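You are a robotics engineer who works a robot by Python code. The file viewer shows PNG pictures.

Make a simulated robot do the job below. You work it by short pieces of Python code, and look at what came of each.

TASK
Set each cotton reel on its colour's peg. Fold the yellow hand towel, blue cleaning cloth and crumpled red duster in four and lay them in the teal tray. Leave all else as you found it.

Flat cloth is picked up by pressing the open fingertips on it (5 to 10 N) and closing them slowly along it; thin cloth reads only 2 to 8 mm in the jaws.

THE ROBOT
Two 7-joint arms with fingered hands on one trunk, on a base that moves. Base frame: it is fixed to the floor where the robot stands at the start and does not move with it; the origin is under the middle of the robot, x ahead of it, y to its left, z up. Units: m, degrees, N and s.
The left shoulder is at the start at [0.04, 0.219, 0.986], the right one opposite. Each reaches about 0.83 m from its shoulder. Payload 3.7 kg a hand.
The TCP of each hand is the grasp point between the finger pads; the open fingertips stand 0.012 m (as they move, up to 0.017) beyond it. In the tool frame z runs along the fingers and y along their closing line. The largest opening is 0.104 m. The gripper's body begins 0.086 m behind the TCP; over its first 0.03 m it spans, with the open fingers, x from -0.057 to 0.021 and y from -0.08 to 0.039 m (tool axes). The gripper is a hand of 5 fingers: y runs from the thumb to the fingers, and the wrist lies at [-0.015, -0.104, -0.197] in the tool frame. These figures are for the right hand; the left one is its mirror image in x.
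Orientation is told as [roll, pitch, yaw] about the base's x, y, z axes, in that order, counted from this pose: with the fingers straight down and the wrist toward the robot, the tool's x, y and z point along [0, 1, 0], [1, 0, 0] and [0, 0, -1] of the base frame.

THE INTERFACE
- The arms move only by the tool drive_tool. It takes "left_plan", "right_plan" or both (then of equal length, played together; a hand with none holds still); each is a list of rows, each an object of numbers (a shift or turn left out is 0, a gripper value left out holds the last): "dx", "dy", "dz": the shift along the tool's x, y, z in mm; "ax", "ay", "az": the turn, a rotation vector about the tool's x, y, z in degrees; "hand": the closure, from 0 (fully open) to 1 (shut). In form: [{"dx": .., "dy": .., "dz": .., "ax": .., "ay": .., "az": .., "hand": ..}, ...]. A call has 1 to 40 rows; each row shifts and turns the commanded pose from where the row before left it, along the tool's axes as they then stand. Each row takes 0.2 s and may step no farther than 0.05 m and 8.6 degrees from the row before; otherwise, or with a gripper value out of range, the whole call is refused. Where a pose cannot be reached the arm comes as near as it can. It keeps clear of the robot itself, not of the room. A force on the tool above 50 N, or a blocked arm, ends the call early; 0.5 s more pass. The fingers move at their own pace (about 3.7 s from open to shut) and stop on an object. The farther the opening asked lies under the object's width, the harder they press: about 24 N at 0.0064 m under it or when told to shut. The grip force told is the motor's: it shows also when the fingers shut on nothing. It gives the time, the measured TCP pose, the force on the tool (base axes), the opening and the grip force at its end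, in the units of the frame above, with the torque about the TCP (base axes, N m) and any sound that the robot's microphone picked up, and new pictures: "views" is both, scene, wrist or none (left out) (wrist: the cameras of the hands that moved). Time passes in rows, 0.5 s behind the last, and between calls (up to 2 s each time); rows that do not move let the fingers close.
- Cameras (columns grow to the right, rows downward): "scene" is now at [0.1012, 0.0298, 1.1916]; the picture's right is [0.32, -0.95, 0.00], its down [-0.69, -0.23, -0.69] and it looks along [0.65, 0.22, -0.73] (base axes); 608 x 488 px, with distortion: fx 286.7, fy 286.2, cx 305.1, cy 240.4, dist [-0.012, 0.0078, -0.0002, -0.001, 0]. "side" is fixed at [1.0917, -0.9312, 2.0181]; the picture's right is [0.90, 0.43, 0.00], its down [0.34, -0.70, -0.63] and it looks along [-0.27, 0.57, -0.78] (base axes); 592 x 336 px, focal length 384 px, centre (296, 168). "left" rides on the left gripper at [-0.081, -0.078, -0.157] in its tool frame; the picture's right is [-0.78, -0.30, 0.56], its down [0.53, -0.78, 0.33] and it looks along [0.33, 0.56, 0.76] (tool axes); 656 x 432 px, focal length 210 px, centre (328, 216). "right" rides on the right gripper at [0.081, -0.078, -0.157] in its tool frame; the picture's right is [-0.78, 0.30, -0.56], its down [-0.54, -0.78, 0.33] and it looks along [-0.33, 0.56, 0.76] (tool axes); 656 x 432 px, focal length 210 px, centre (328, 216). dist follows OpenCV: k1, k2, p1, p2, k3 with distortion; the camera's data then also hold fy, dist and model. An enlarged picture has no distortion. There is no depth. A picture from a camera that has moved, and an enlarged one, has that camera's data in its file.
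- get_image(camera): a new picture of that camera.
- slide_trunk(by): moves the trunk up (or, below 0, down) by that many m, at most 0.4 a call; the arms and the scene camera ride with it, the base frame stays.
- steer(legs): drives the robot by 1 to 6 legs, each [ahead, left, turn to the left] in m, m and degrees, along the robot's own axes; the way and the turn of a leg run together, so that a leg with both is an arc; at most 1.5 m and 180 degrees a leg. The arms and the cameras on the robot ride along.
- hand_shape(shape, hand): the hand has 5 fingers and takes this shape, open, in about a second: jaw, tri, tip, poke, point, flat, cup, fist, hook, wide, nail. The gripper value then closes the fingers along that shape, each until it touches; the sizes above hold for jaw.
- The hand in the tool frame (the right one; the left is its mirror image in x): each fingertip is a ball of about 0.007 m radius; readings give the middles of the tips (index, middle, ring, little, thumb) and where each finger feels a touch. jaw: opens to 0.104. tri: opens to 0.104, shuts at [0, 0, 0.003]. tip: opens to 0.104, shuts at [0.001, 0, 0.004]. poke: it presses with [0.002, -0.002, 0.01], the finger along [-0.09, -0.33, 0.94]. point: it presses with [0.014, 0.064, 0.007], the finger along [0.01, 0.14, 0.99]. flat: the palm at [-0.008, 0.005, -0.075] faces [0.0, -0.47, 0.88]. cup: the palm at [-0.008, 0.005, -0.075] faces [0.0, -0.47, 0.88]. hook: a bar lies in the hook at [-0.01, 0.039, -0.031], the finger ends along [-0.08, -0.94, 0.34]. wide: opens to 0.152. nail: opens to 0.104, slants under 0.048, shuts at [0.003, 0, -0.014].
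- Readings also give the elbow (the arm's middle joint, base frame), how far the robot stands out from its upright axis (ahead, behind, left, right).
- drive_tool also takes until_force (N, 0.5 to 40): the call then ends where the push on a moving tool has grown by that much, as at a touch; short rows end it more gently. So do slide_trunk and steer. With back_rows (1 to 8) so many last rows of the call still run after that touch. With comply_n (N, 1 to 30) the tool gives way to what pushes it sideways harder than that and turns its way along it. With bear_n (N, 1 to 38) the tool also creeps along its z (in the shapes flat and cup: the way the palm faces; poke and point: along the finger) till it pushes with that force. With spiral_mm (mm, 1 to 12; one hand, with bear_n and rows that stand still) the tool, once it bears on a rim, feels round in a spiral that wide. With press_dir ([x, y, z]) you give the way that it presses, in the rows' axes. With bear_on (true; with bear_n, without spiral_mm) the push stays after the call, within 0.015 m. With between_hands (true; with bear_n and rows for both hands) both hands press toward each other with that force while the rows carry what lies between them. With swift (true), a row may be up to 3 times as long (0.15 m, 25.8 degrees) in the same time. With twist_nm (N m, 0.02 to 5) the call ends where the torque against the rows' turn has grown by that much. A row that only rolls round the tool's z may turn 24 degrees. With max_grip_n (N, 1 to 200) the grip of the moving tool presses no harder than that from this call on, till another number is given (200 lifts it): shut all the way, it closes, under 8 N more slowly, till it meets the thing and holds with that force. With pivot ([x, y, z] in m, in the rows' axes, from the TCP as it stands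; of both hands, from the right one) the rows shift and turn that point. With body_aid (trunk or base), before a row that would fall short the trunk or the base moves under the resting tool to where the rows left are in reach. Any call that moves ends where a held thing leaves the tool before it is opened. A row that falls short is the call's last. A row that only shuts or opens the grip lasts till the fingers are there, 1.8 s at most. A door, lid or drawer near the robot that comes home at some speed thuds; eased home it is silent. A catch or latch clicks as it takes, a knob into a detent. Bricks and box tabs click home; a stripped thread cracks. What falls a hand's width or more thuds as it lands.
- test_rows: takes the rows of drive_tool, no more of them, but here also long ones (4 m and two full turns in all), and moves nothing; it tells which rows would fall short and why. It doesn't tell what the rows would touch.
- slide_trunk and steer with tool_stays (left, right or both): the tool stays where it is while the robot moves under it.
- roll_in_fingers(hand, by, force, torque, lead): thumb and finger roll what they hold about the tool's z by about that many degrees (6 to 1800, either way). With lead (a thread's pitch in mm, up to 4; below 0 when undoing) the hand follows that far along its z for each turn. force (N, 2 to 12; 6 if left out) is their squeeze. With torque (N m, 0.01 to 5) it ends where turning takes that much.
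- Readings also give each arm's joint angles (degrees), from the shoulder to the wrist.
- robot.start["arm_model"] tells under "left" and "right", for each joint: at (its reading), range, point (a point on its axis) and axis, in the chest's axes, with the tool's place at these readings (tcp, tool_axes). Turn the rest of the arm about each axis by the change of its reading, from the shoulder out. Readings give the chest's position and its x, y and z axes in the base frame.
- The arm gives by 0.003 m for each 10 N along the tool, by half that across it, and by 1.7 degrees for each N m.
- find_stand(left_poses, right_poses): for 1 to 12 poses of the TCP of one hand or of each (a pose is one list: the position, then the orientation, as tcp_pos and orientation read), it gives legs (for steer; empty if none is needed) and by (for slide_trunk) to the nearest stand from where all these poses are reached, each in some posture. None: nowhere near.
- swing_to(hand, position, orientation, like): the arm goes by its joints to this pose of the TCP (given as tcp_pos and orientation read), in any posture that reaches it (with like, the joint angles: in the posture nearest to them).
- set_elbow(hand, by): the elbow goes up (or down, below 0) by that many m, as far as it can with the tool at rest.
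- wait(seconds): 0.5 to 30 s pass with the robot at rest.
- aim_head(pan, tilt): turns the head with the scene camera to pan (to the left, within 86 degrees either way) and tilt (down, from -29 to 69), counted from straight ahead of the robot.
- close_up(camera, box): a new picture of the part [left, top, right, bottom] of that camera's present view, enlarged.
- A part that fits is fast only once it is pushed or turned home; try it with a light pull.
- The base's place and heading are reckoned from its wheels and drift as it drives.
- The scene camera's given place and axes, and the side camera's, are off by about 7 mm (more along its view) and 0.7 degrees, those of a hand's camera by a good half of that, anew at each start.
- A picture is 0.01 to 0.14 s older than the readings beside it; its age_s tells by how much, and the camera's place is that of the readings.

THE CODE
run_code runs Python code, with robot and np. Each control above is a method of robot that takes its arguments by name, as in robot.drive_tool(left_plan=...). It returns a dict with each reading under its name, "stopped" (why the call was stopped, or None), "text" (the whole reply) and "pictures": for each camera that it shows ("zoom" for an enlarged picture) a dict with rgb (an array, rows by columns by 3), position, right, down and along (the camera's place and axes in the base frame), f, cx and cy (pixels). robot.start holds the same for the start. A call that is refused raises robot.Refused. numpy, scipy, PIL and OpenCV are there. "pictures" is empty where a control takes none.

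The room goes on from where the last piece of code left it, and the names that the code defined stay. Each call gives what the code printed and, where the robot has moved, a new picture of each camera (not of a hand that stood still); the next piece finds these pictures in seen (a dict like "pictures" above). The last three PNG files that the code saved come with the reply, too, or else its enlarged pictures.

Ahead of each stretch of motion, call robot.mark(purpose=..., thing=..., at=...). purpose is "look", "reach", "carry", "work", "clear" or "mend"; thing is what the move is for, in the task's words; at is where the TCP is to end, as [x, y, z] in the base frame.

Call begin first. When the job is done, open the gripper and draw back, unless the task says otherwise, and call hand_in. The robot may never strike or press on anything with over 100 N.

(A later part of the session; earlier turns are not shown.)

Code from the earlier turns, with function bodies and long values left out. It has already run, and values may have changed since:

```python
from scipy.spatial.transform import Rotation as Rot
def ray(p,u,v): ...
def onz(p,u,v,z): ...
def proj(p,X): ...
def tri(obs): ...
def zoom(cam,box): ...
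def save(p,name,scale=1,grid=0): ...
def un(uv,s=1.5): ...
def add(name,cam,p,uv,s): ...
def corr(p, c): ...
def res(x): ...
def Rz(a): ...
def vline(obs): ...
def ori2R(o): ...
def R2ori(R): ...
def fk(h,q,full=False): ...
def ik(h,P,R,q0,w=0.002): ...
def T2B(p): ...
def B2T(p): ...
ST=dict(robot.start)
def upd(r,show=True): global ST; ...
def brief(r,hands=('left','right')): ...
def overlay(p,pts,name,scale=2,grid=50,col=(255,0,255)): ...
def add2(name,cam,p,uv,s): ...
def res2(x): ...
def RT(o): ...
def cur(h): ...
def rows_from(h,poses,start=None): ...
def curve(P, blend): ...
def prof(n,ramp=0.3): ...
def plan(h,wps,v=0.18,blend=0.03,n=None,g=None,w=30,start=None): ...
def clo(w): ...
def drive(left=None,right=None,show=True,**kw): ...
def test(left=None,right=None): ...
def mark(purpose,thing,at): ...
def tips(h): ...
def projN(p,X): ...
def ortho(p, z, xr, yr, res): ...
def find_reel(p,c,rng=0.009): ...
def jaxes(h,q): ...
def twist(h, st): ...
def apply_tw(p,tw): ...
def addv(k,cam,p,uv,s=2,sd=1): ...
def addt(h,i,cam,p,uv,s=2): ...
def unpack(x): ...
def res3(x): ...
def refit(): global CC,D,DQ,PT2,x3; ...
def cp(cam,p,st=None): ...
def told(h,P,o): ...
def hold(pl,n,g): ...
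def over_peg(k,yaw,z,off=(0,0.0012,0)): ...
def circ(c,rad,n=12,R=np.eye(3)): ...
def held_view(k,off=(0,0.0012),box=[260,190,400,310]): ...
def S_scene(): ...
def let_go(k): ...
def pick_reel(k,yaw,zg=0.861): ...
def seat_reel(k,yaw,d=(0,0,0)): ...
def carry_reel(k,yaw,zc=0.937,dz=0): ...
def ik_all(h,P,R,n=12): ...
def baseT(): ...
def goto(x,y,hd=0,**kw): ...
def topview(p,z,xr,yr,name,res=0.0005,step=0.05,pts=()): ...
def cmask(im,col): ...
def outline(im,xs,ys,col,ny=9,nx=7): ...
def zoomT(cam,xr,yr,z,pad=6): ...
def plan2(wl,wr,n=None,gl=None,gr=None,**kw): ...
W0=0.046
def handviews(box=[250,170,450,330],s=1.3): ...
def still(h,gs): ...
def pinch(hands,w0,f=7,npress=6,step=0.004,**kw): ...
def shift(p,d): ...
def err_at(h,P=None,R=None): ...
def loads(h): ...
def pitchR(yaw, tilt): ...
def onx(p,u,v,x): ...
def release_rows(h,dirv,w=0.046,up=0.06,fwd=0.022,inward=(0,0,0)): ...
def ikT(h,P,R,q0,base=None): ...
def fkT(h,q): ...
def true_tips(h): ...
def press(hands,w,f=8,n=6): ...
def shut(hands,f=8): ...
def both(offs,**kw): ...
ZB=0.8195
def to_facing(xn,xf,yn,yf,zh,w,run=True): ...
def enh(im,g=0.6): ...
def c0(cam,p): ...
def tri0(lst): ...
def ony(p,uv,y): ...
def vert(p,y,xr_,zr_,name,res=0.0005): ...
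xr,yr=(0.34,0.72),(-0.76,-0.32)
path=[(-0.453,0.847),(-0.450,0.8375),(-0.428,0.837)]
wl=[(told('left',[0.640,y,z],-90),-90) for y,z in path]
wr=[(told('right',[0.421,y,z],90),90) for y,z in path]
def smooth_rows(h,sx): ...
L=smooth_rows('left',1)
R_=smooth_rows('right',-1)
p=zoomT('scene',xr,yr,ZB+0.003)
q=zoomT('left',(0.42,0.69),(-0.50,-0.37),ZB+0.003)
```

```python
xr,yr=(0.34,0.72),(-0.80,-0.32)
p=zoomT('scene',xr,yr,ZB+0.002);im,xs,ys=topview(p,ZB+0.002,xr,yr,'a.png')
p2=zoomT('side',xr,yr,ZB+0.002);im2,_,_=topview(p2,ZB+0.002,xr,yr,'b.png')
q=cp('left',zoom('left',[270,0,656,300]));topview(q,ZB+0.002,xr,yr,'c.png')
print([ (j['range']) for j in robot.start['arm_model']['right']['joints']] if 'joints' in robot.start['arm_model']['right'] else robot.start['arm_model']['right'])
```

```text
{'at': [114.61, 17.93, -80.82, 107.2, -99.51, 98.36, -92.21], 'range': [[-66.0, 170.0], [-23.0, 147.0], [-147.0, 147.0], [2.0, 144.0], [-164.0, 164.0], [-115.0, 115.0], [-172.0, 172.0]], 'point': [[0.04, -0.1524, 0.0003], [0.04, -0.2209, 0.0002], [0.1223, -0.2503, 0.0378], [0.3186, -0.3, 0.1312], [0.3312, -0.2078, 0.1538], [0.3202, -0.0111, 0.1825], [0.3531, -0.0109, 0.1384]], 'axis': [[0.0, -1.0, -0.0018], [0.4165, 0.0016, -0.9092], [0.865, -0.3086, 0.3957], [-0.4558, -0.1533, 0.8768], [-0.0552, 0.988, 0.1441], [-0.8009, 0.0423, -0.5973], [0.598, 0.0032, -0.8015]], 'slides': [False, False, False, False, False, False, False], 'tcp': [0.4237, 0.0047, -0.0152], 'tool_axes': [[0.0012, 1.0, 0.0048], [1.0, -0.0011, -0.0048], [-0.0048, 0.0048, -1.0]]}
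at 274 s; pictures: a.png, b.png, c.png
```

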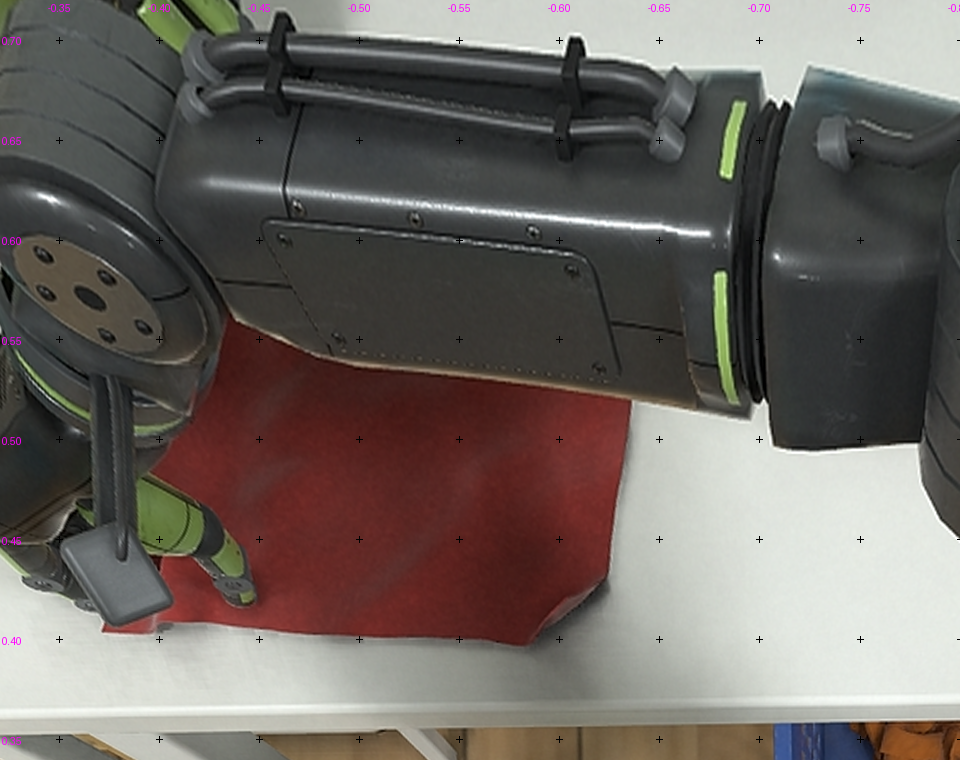

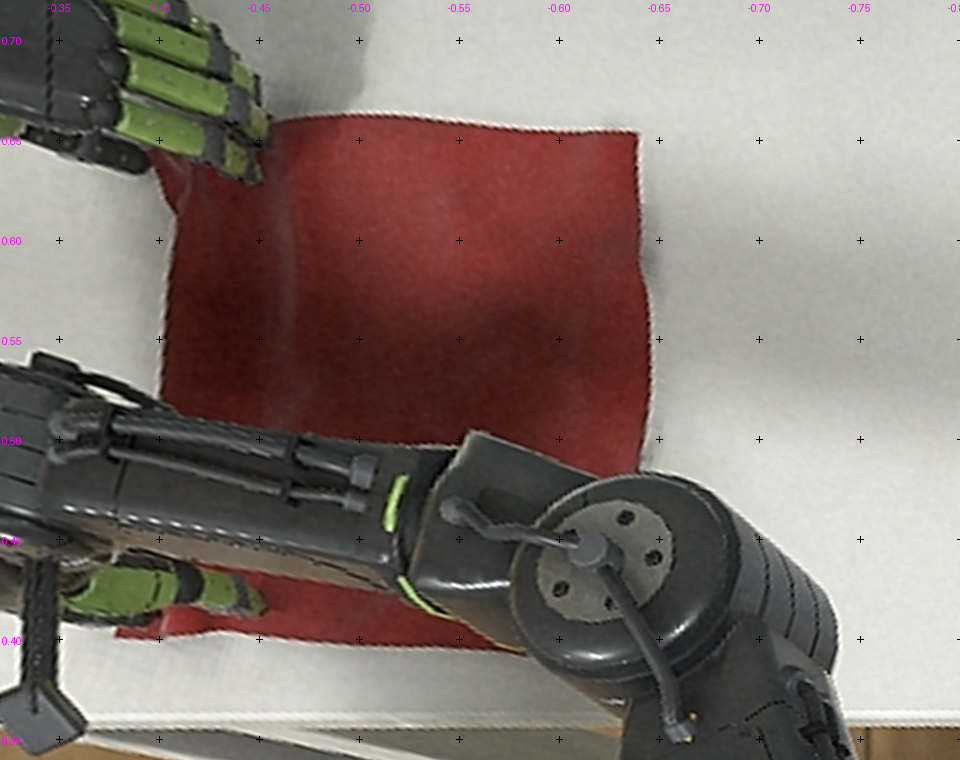

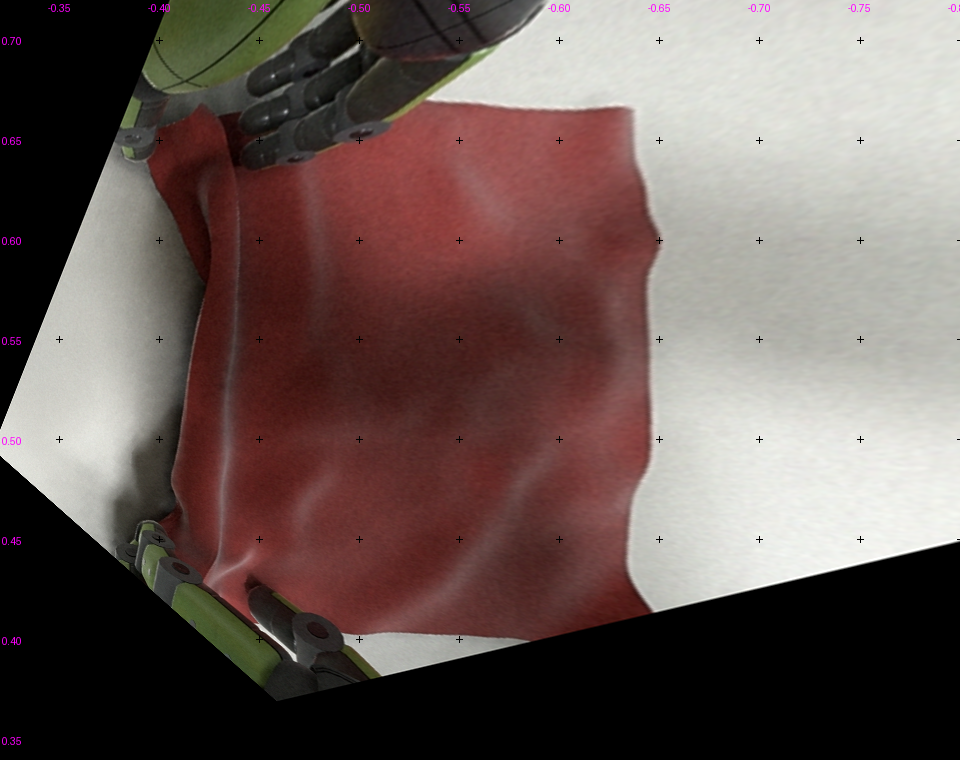

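```python
pL,RL=cur('left');pR,RR=cur('right')
GR=told('right',[0.531,-0.621,0.838],4);GL=told('left',[0.540,-0.372,0.895],-4)
L,R_=plan2([(pL+[0,0,0.035],-90),(pL+[-0.025,0.03,0.075],-60),(GL,-4)],[(pR+[0,-0.004,0.035],90),([0.445,-0.53,0.905],62),(GR+[-0.004,0,0.05],8),(GR,4)],gl=clo(W0),gr=clo(W0),v=0.16,w=36,blend=0.025,n=23)
print([max(np.degrees(Rot.from_matrix(a[1].T@b[1]).magnitude()) for a,b in zip(X[:-1],X[1:])) for X in (L,R_)])
# keep opening unchanged until the tips are off the cloth
L=[(a,b,None if i<3 else g) for i,(a,b,g) in enumerate(L)];R_=[(a,b,None if i<3 else g) for i,(a,b,g) in enumerate(R_)]
t=robot.test_rows(left_plan=rows_from('left',L),right_plan=rows_from('right',R_))['text'];print(len(L),t)
print(np.round([np.r_[a[0],b[0]] for a,b in zip(L,R_)],3))
# later poses
qL=ST['left_joint angles'];qR=ST['right_joint angles']
```

```text
[np.float64(5.368821282510313), np.float64(5.89735523417588)]
23 every row is in reach
left fingertips at the last pose, as now bent (base frame): [[0.675, 0.111, 0.895], [0.664, 0.124, 0.895], [0.654, 0.137, 0.899], [0.646, 0.15, 0.911], [0.629, 0.08, 0.896]]
right fingertips at the last pose, as now bent (base frame): [[0.822, -0.061, 0.836], [0.835, -0.072, 0.836], [0.848, -0.083, 0.84], [0.861, -0.091, 0.852], [0.79, -0.105, 0.836]]
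[[ 0.643 -0.418  0.841  0.417 -0.411  0.84 ]
 [ 0.643 -0.418  0.849  0.417 -0.412  0.849]
 [ 0.642 -0.417  0.861  0.418 -0.416  0.86 ]
 [ 0.639 -0.413  0.875  0.42  -0.427  0.872]
 [ 0.637 -0.411  0.879  0.422 -0.435  0.876]
 [ 0.634 -0.408  0.885  0.427 -0.454  0.882]
 [ 0.631 -0.404  0.891  0.433 -0.479  0.889]
 [ 0.626 -0.398  0.898  0.439 -0.503  0.897]
 [ 0.619 -0.393  0.904  0.447 -0.526  0.902]
 [ 0.611 -0.389  0.907  0.454 -0.538  0.903]
 [ 0.606 -0.387  0.908  0.462 -0.548  0.902]
 [ 0.6   -0.385  0.908  0.471 -0.558  0.9  ]
 [ 0.594 -0.384  0.908  0.48  -0.567  0.898]
 [ 0.587 -0.383  0.907  0.489 -0.576  0.897]
 [ 0.58  -0.382  0.905  0.498 -0.586  0.895]
 [ 0.572 -0.38   0.904  0.507 -0.595  0.893]
 [ 0.565 -0.379  0.903  0.513 -0.602  0.892]
 [ 0.558 -0.378  0.902  0.517 -0.607  0.89 ]
 [ 0.552 -0.377  0.901  0.525 -0.614  0.881]
 [ 0.548 -0.376  0.9    0.529 -0.617  0.866]
 [ 0.544 -0.375  0.9    0.53  -0.617  0.853]
 [ 0.542 -0.375  0.899  0.53  -0.617  0.844]
 [ 0.54  -0.375  0.899  0.531 -0.617  0.839]]
at 274 s; pictures: scene, side
```

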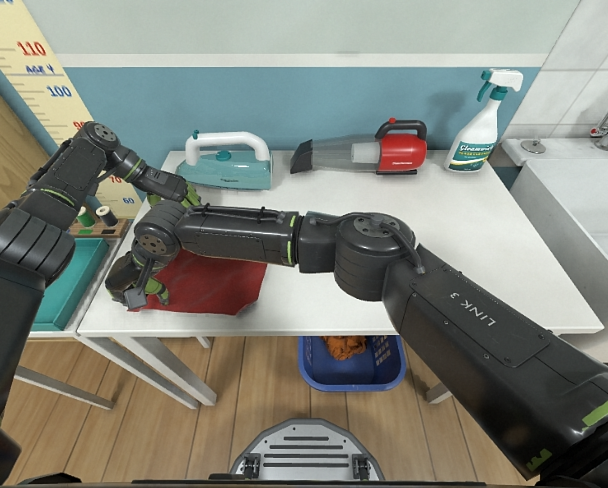

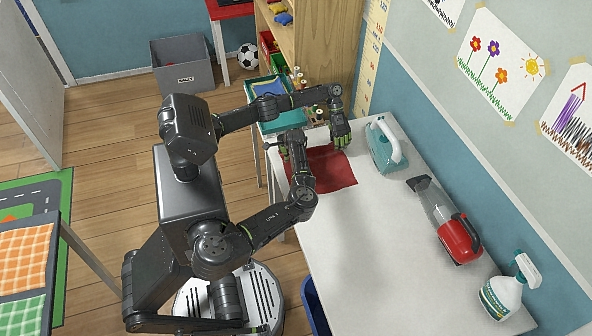

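```python
mark('reach','crumpled red duster',GR)
r=drive(L,R_)
p=zoomT('scene',xr,yr,ZB+0.002);im,xs,ys=topview(p,ZB+0.002,xr,yr,'a.png',pts=true_tips('right'))
q=cp('right',zoom('right',[150,130,520,432]));topview(q,ZB+0.002,xr,yr,'b.png',pts=true_tips('right'))
q=cp('left',zoom('left',[250,120,560,400]));save(q,'c.png',1.4)
```

```text
t 279.7 stopped None base [0.5388, -0.4934, 43.6] chest [0.5378, -0.4887, 1.1345]
  left T [ 0.5393 -0.3752  0.8986] ori [ 0.3  0.1 -3.9] F [-0.1, 0.0, -0.2] w 0.0446 g 0.0 q [46.8, 72.4, -46.2, 111.9, 59.6, -64.7, 33.6]
  right T [ 0.5295 -0.6166  0.8395] ori [-0.4 -0.1  3.7] F [-0.3, -0.2, 0.2] w 0.0452 g 0.0 q [79.5, 0.8, -96.4, 89.7, 42.0, -82.9, 91.0]
at 280 s; pictures: scene, right, left, side, a.png, b.png, c.png
```

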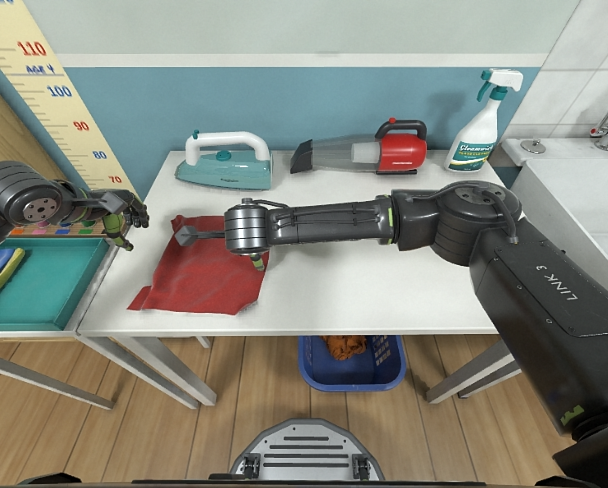

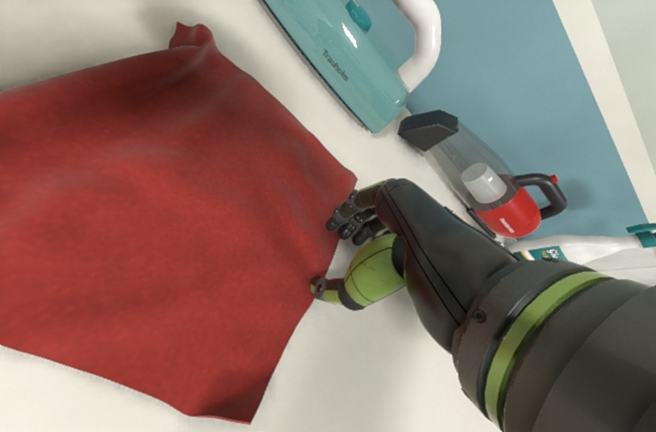

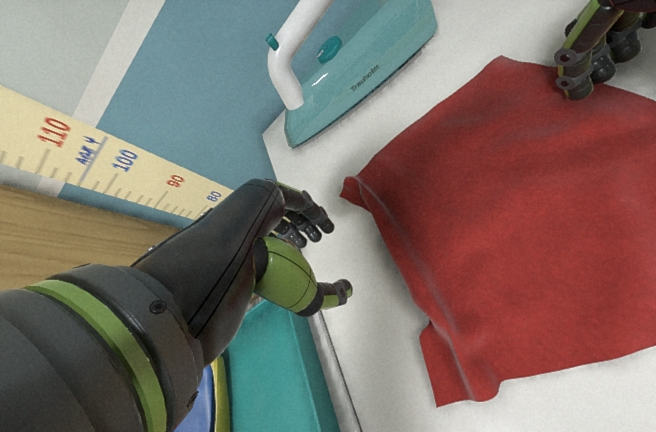

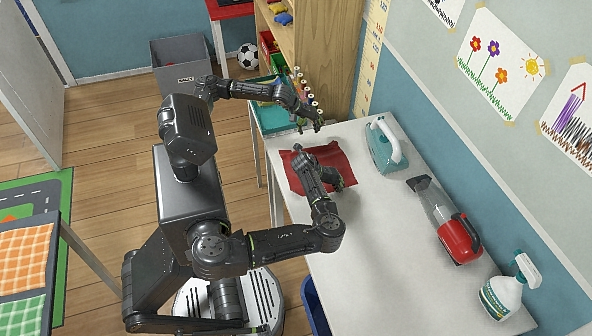

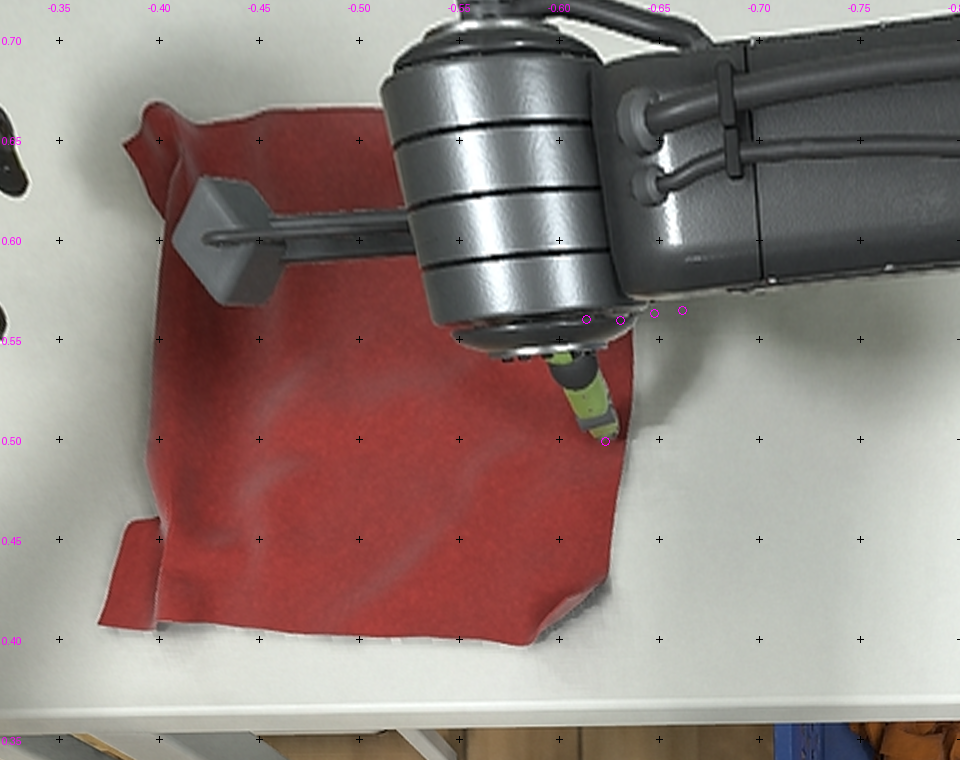

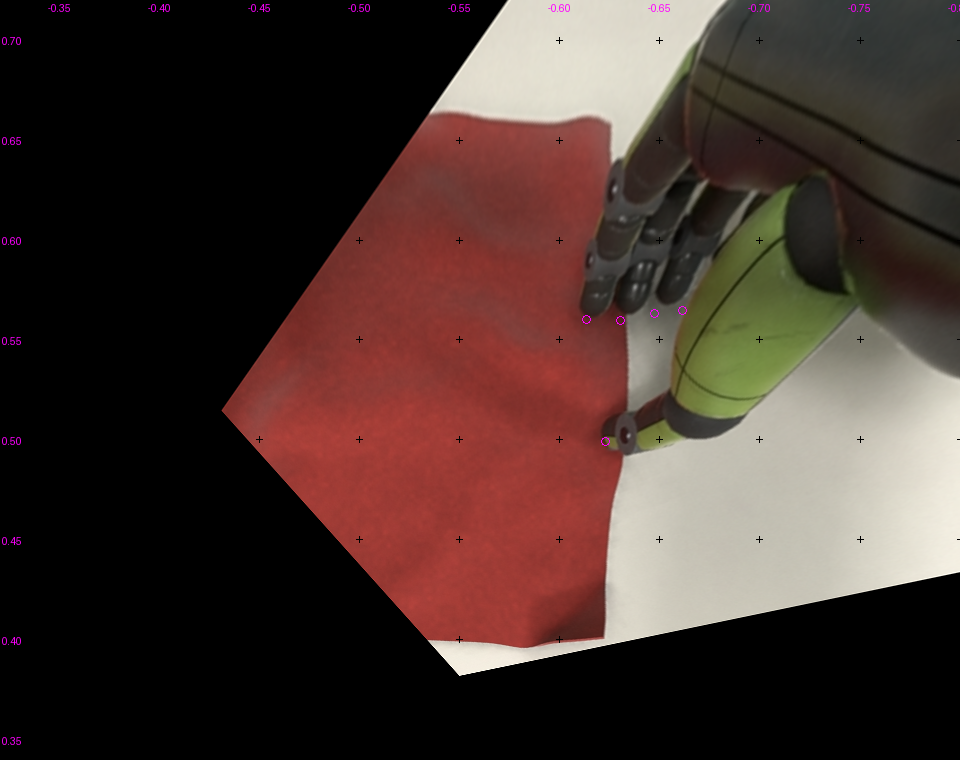

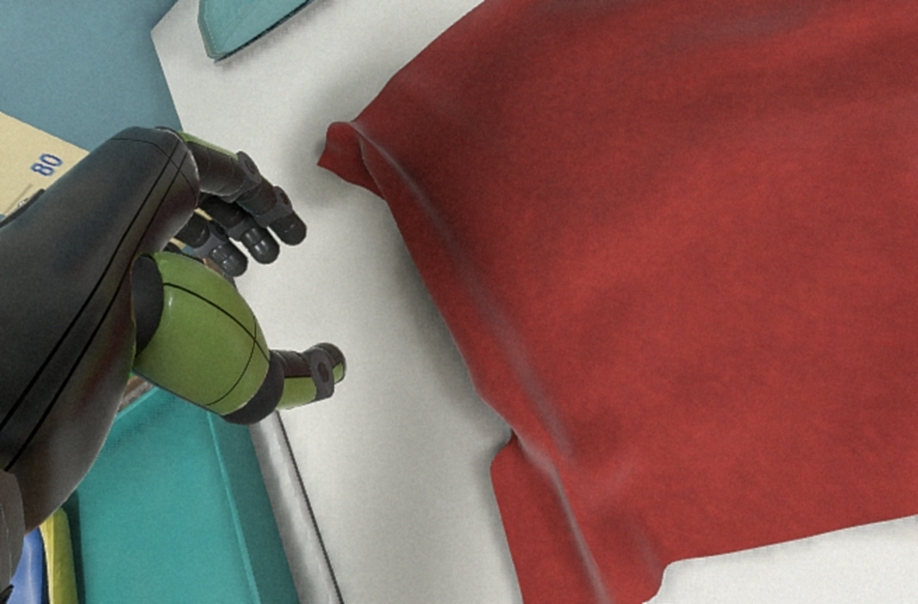

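```python
pR,RR=cur('right');g=clo(W0)
P0=pR+[0.001,0.005,0]
seq=[(P0+[0,0,-0.002],RR,g),(P0+[0,0,-0.004],RR,g),(P0+[0,0,-0.004],RR,g),(P0+[0,0,-0.004],RR,g)]
seq+=[(P0+[0,-0.085*s,-0.004],RR,g) for s in prof(10)]
print(robot.test_rows(right_plan=rows_from('right',seq))['text'].split('\n')[0])
mark('work','crumpled red duster',seq[-1][0])
r=drive(right=seq,bear_n=4)
loads('right')
xr,yr=(0.34,0.72),(-0.82,-0.34)
p=zoomT('scene',xr,yr,ZB+0.002);im,xs,ys=topview(p,ZB+0.002,xr,yr,'a.png',pts=true_tips('right'))
q=cp('right',robot.get_image(camera='right')['pictures']['right']);topview(q,ZB+0.002,xr,yr,'b.png',pts=true_tips('right'))
q=cp('left',zoom('left',[330,120,656,432]));save(q,'c.png',1.4)
```

```text
every row is in reach
t 283.0 stopped None base [0.5388, -0.4934, 43.6] chest [0.5379, -0.4891, 1.1345]
  right T [ 0.5306 -0.6961  0.8326] ori [-0.3 -0.1  3.8] F [-0.2, 0.8, 2.2] w 0.0472 g 0.2 q [78.4, 15.0, -96.5, 102.0, 39.4, -81.6, 89.8]
right F(T) [-0.7957 -1.1192  7.35  ] F now [0.4039 0.7189 2.2   ] M tool [0.0482 0.0372 0.0098] tips [[0.0058, 0.0308, 0.004], [-0.011, 0.0292, 0.0041], [-0.0282, 0.0313, 0.0001], [-0.0425, 0.0322, -0.0124], [-0.0016, -0.031, 0.0015]]
at 283 s; pictures: scene, right, side, a.png, b.png, c.png
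```

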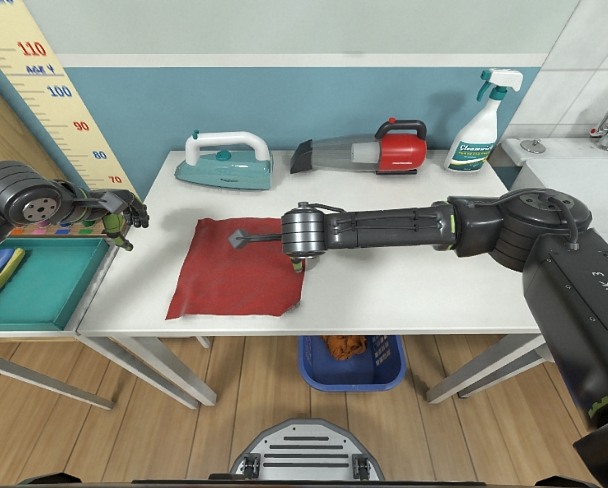

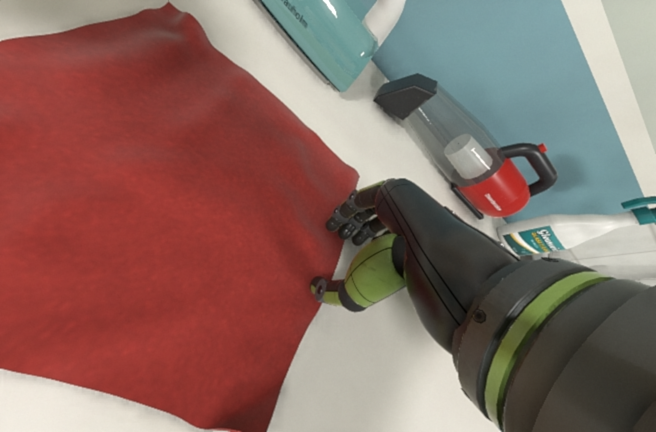

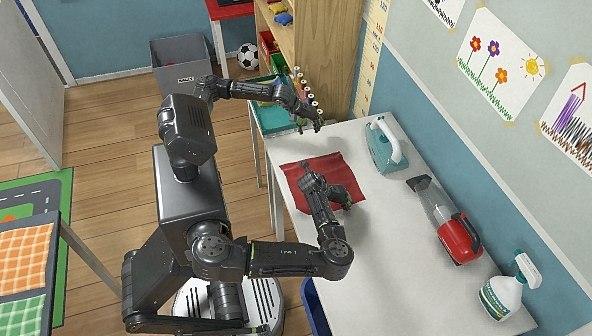

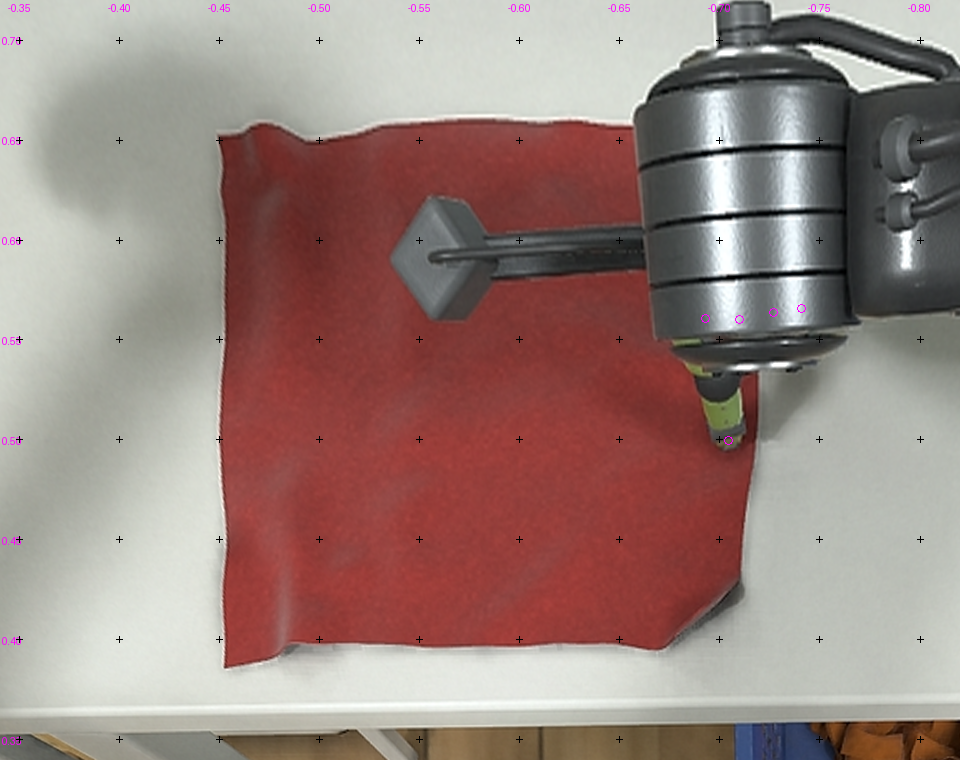

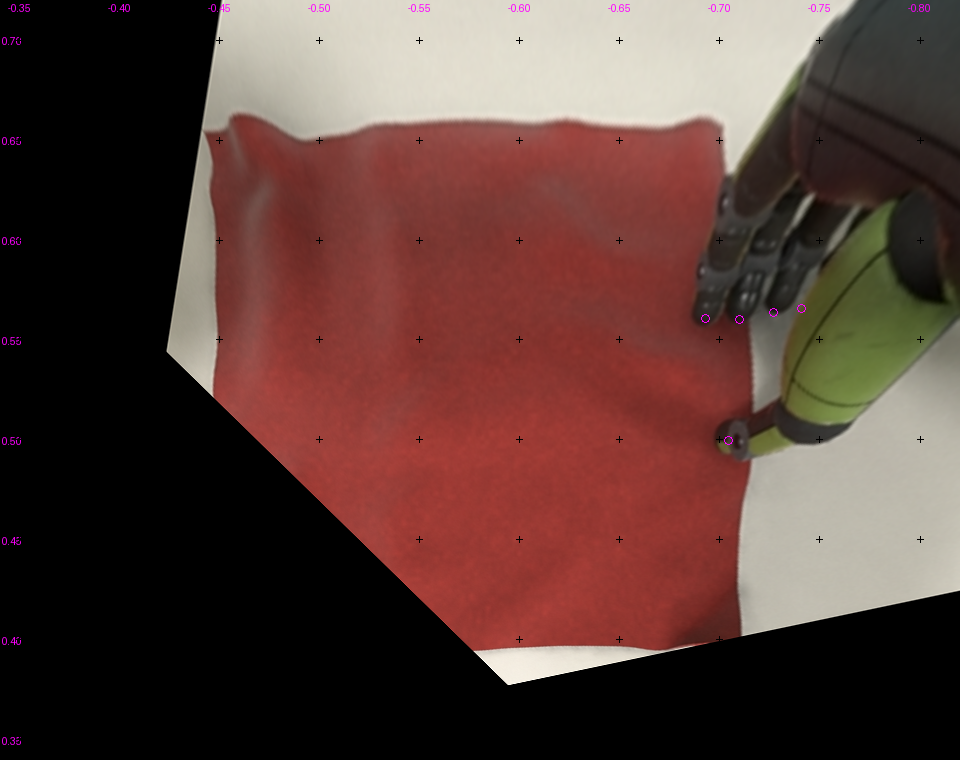

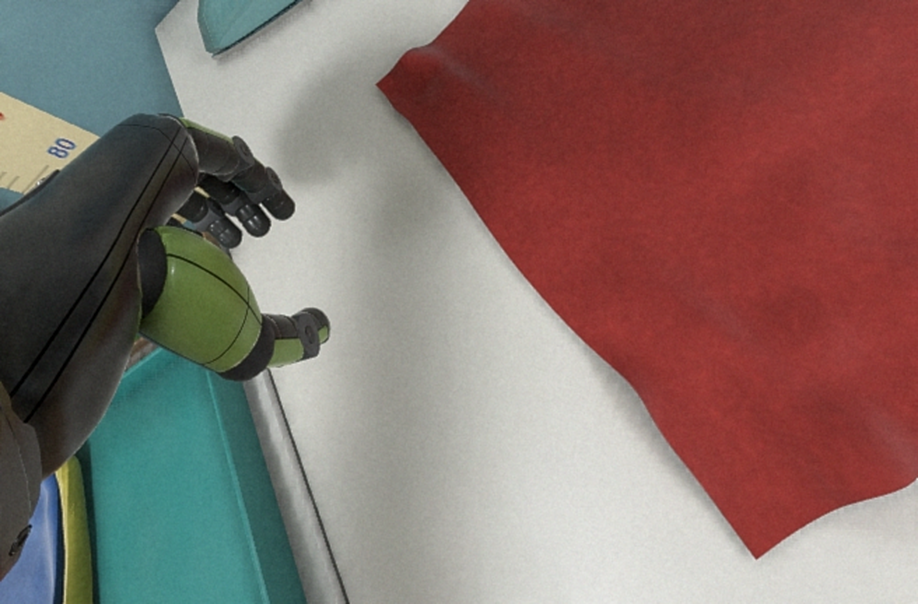

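```python
m=outline(im,xs,ys,'red')
pL,RL=cur('left');pR,RR=cur('right')
GL=told('left',[0.5205,-0.469,0.838],-4)
L=plan('left',[(GL+[0.002,0.012,0.04],-4),(GL,-4)],v=0.12,blend=0.03,g=clo(W0),n=9)
G2=pR+[-0.005,0,0.005]
R_=[(pR,RR,clo(W0))]*4+[(pR+[0,0,0.004],RR,clo(W0)),(pR+[-0.0005,0,0.007],RR,clo(W0)),(pR+[-0.003,0,0.007],RR,clo(W0)),(G2+[0,0,0.001],RR,clo(W0)),(G2,RR,clo(W0))]
t=robot.test_rows(left_plan=rows_from('left',L),right_plan=rows_from('right',R_))['text'];print(len(L),t.split('\n')[0])
if t.startswith('every row'):
    mark('reach','crumpled red duster',GL)
    r=drive(L,R_)
    for h,n in (('left','a.png'),('right','b.png')):
        q=cp(h,robot.get_image(camera=h)['pictures'][h]);topview(q,ZB+0.002,xr,yr,n,pts=true_tips('left')+true_tips('right'))
        print(h,np.round(true_tips(h),4))
```

```text
red area 0.0570 x 0.387..0.660 y -0.719..-0.450
 at y: near,far,mid ['-0.470: 0.390 0.659 0.524', '-0.498: 0.399 0.650 0.524', '-0.527: 0.399 0.656 0.527', '-0.556: 0.397 0.659 0.528', '-0.584: 0.398 0.660 0.529', '-0.613: 0.398 0.658 0.528', '-0.642: 0.399 0.658 0.528', '-0.670: 0.396 0.551 0.474', '-0.699: 0.421 0.497 0.459']
 at x: left,right,mid ['0.640: -0.451 -0.658 -0.555', '0.602: -0.453 -0.541 -0.497', '0.563: -0.453 -0.666 -0.559', '0.524: -0.451 -0.719 -0.585', '0.485: -0.451 -0.716 -0.583', '0.446: -0.454 -0.711 -0.582', '0.407: -0.452 -0.683 -0.568']
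9 every row is in reach
t 285.4 stopped None base [0.5388, -0.4934, 43.6] chest [0.5385, -0.4891, 1.1355]
  left T [ 0.5198 -0.4726  0.8415] ori [-0.3  0.1 -3.7] F [-0.1, 0.1, 0.3] w 0.0446 g 0.0 q [43.0, 61.2, -53.1, 120.0, 41.2, -69.9, 50.8]
  right T [ 0.5262 -0.6966  0.8366] ori [-0.4 -0.2  3.7] F [0.0, 0.0, 0.1] w 0.0459 g 0.1 q [78.5, 15.1, -96.3, 103.2, 39.5, -82.7, 90.3]
left [[ 0.55   -0.4771  0.8336]
 [ 0.5513 -0.4604  0.8333]
 [ 0.5529 -0.4437  0.8368]
 [ 0.5554 -0.4287  0.8488]
 [ 0.4903 -0.4673  0.8344]]
right [[ 0.5566 -0.6933  0.8314]
 [ 0.5561 -0.7102  0.8314]
 [ 0.5593 -0.7272  0.8356]
 [ 0.5611 -0.7413  0.8482]
 [ 0.4957 -0.7035  0.8326]]
at 285 s; pictures: scene, right, left, side, a.png, b.png
```

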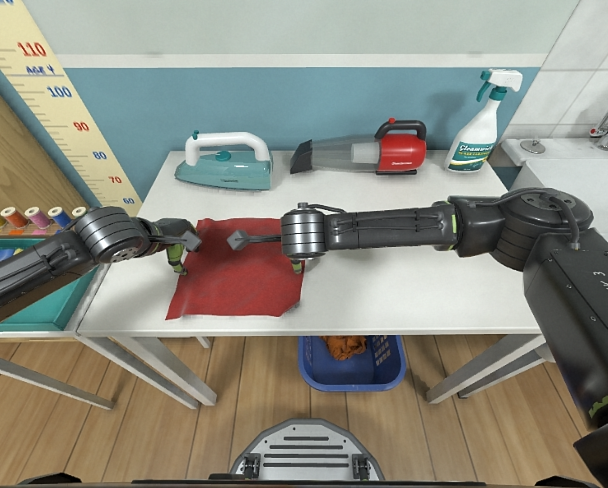

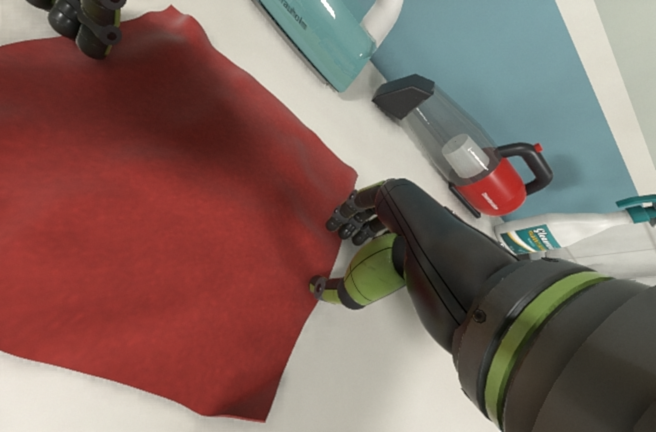

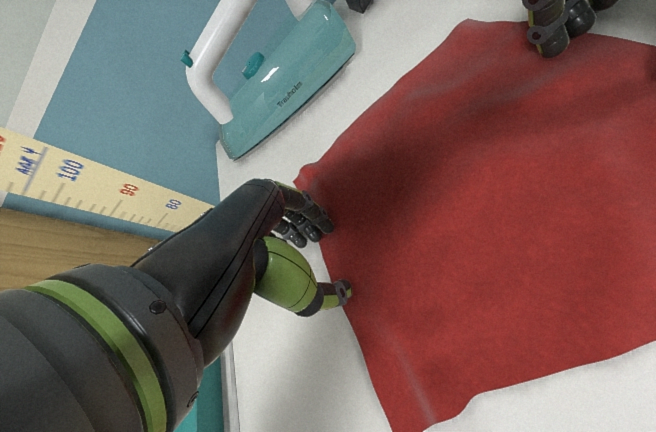

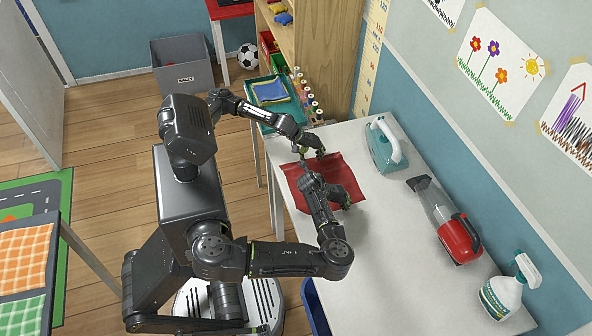

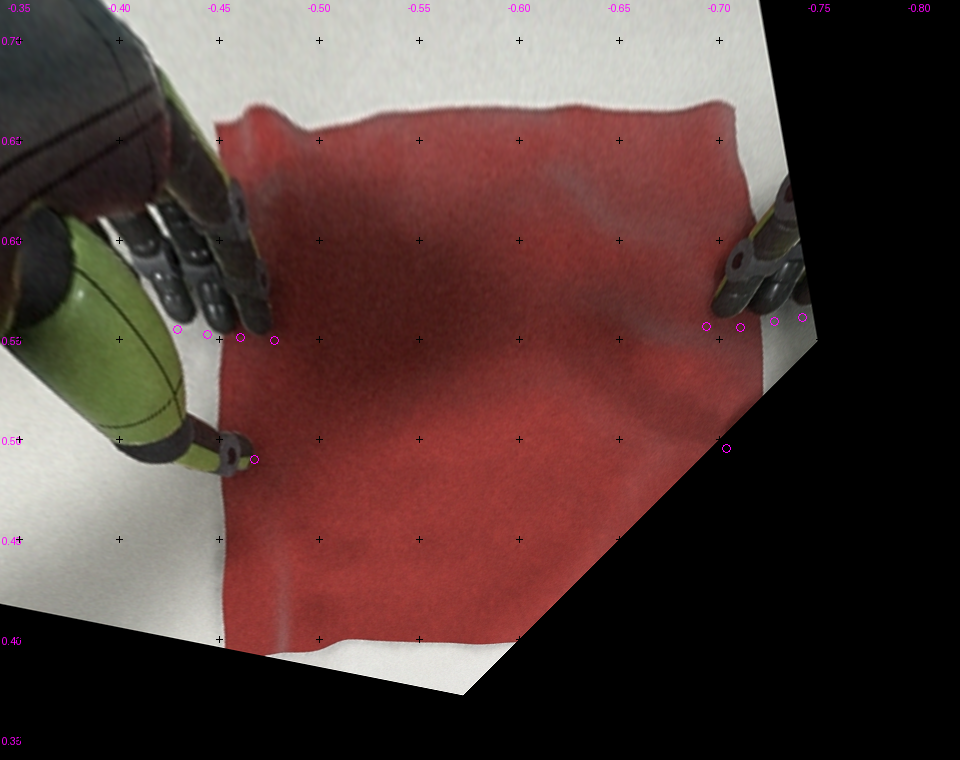

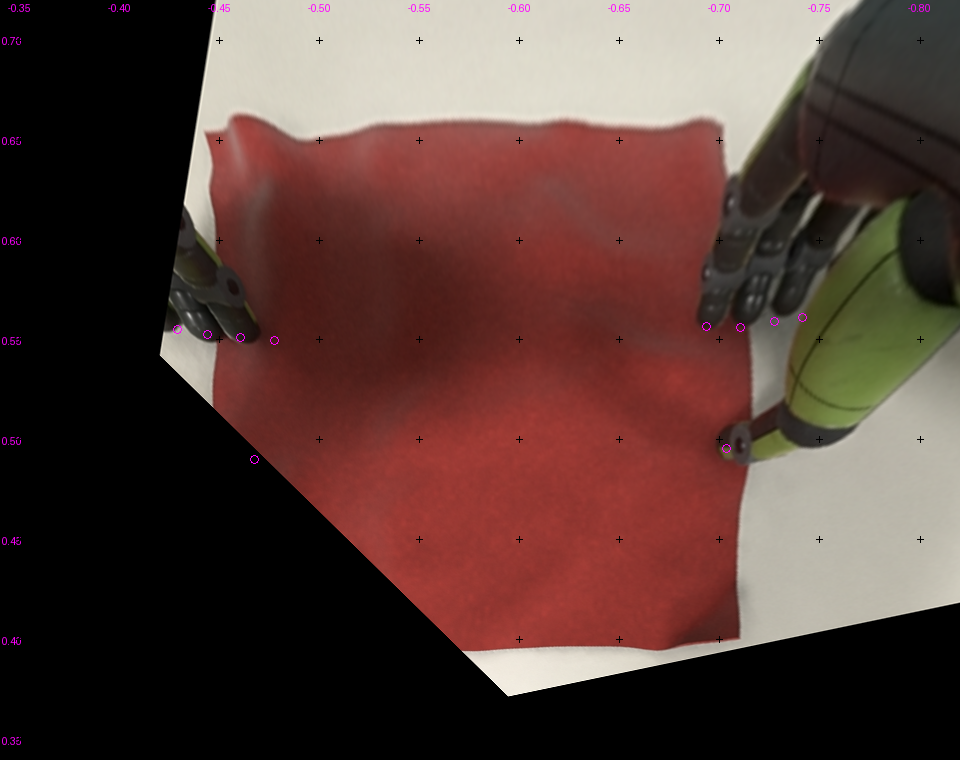

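```python
pL,RL=cur('left');pR,RR=cur('right')
r=drive([(pL+[0.003,0,0],RL,clo(W0))]*6,[(pR,RR,clo(W0))]*6,bear_n=7.5,bear_on=True)
for h in ('left','right'): loads(h)
if r['stopped'] is None:
    r=shut(('left','right'),7.5)
    handviews()
```

```text
t 286.8 stopped None base [0.5388, -0.4934, 43.6] chest [0.5377, -0.4911, 1.1356]
  left T [ 0.5235 -0.4735  0.8354] ori [-0.2 -0.2 -3.7] F [-1.5, -0.2, 7.7] w 0.0462 g 0.0 q [42.5, 60.3, -53.4, 118.5, 40.2, -69.0, 50.4]
  right T [ 0.5263 -0.6963  0.8327] ori [-0.3  0.   3.8] F [0.3, -0.7, 7.5] w 0.0465 g 0.1 q [77.9, 14.9, -96.3, 102.3, 39.2, -82.1, 90.0]
left F(T) [-0.1769  0.002   5.    ] F now [-1.2278  0.8846  7.7   ] M tool [ 0.0563 -0.0052 -0.0002] tips [[-0.006, 0.03, 0.0039], [0.0112, 0.0289, 0.0029], [0.0275, 0.0308, 0.0005], [0.0425, 0.0323, -0.0116], [-0.0003, -0.0317, 0.0032]]
right F(T) [-0.3251 -0.0093  6.47  ] F now [-0.2626 -0.7149  7.5   ] M tool [ 0.2131 -0.0201  0.0089] tips [[0.0058, 0.0308, 0.004], [-0.011, 0.0292, 0.0041], [-0.0282, 0.0313, 0.0001], [-0.0425, 0.0322, -0.0124], [-0.001, -0.031, 0.0029]]
t 290.2 stopped None base [0.5388, -0.4935, 43.6] chest [0.5376, -0.4913, 1.1356]
  left T [ 0.5231 -0.474   0.836 ] ori [-0.1 -0.5 -3.8] F [-0.9, -1.1, 7.2] w 0.0 g 24.0 q [42.4, 60.4, -53.3, 118.8, 39.9, -69.0, 50.5]
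  right T [ 0.5253 -0.6963  0.8319] ori [-0.3 -0.2  3.8] F [-0.6, -1.4, 7.3] w 0.0 g 23.3 q [77.8, 14.9, -96.5, 102.6, 38.8, -82.1, 90.3]
left F(T) [-0.7226 -0.4592  7.01  ] F now [-1.4096 -0.1817  7.2   ] M tool [ 0.0165 -0.0515  0.0295] tips [[-0.0053, 0.0051, 0.0046], [0.0108, 0.0026, 0.0038], [0.0279, -0.0008, 0.0007], [0.0437, 0.002, -0.012], [0.0, -0.0083, 0.0031]]
right F(T) [-1.2824 -0.4256  7.39  ] F now [-1.3975 -0.6058  7.3   ] M tool [ 0.0786 -0.0183  0.0195] tips [[0.0061, -0.0012, 0.0032], [-0.0128, -0.0032, 0.0032], [-0.0281, 0.0009, -0.0004], [-0.0427, 0.0023, -0.0116], [0.0, -0.0141, 0.0017]]
at 290 s; pictures: scene, right, left, side, a.png, b.png
```

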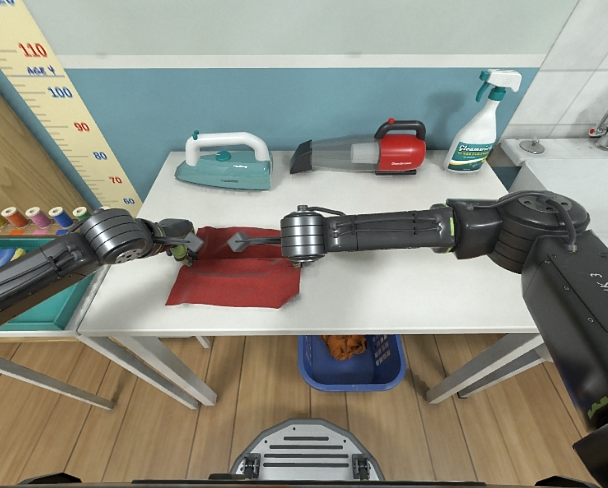

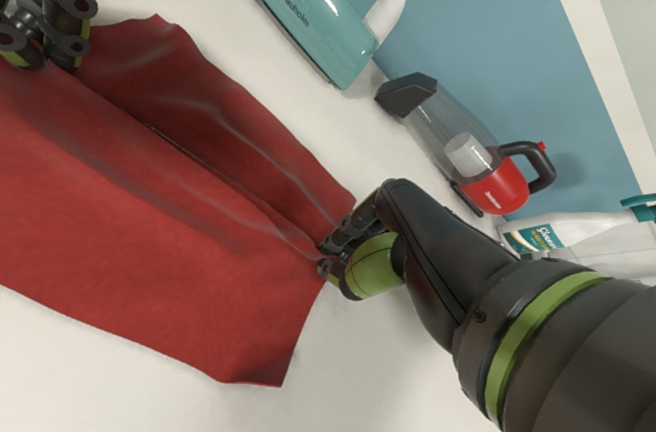

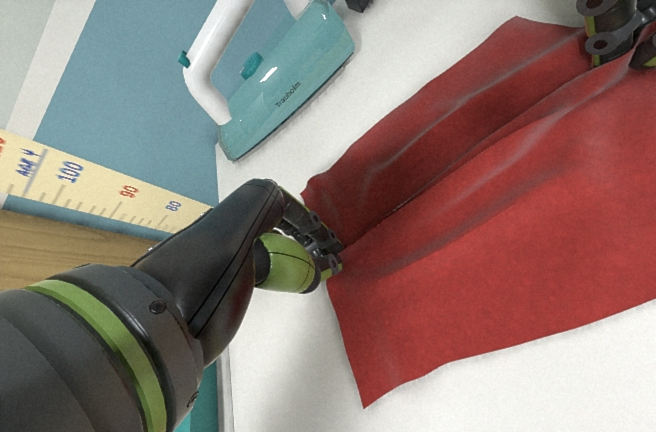

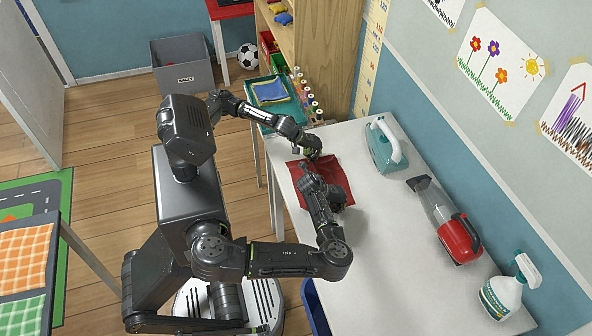

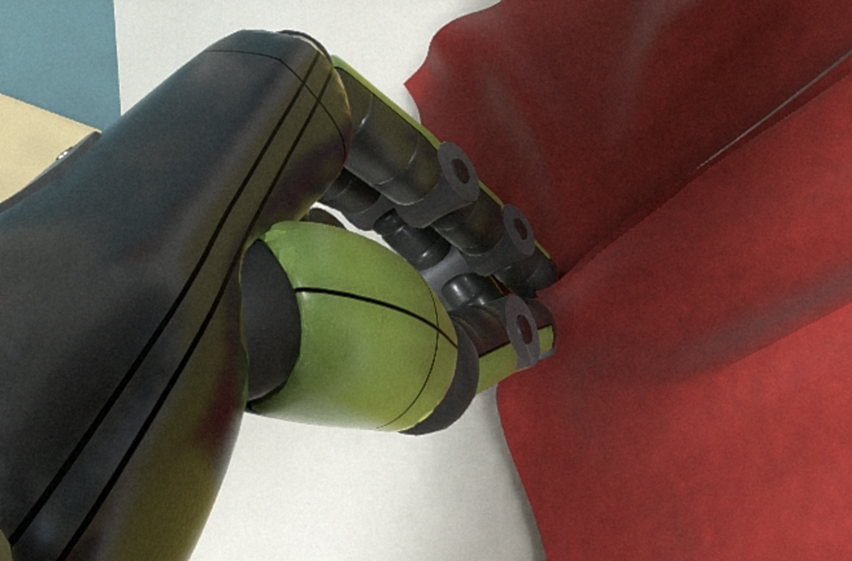

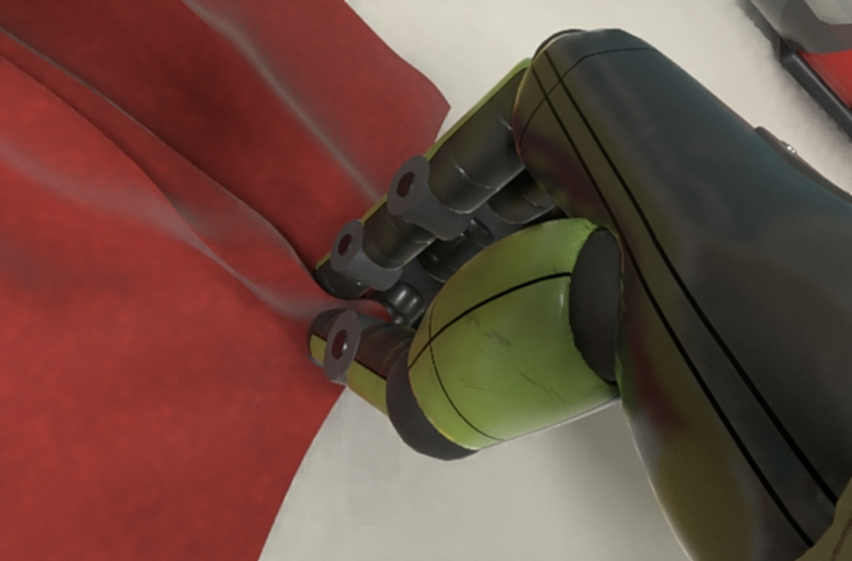

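```python
pL,RL=cur('left');pR,RR=cur('right')
yL,yR=pL[1]+0.001,pR[1]-0.001
L,R_=plan2([(pL+[0,0,0.07],-4),([0.480,yL,0.977],-4)],[(pR+[0,0,0.07],4),([0.485,yR,0.973],4)],v=0.13,blend=0.04)
t=robot.test_rows(left_plan=rows_from('left',L),right_plan=rows_from('right',R_))['text'];print(len(L),t.split('\n')[0])
if t.startswith('every row'):
    mark('work','crumpled red duster',R_[-1][0])
    r=drive(L,R_)
    print(B2T(ST['left_ft_force']),B2T(ST['right_ft_force']))
    zs=zoomT('side',(0.40,0.60),(-0.76,-0.42),0.9);save(zs,'a.png',1.5)
    zh=cp('scene',zoom('scene',[120,170,350,330]));save(zh,'b.png',1.5)
```

```text
8 every row is in reach
t 292.4 stopped None base [0.5388, -0.4934, 43.6] chest [0.5384, -0.4895, 1.1349]
  left T [ 0.4803 -0.4719  0.973 ] ori [ 0.1  0.4 -4.4] F [0.0, -0.2, -0.4] w 0.0 g 24.2 q [56.7, 65.4, -43.0, 130.7, 60.7, -88.2, 50.1]
  right T [ 0.4866 -0.6982  0.969 ] ori [0.  0.  3.8] F [-0.5, 0.4, -0.1] w 0.0 g 23.5 q [89.9, 15.8, -83.8, 114.1, 55.1, -97.3, 90.3]
[-0.1373 -0.1454 -0.4   ] [-0.0888  0.6341 -0.1   ]
at 293 s; pictures: scene, right, left, side, a.png, b.png
```

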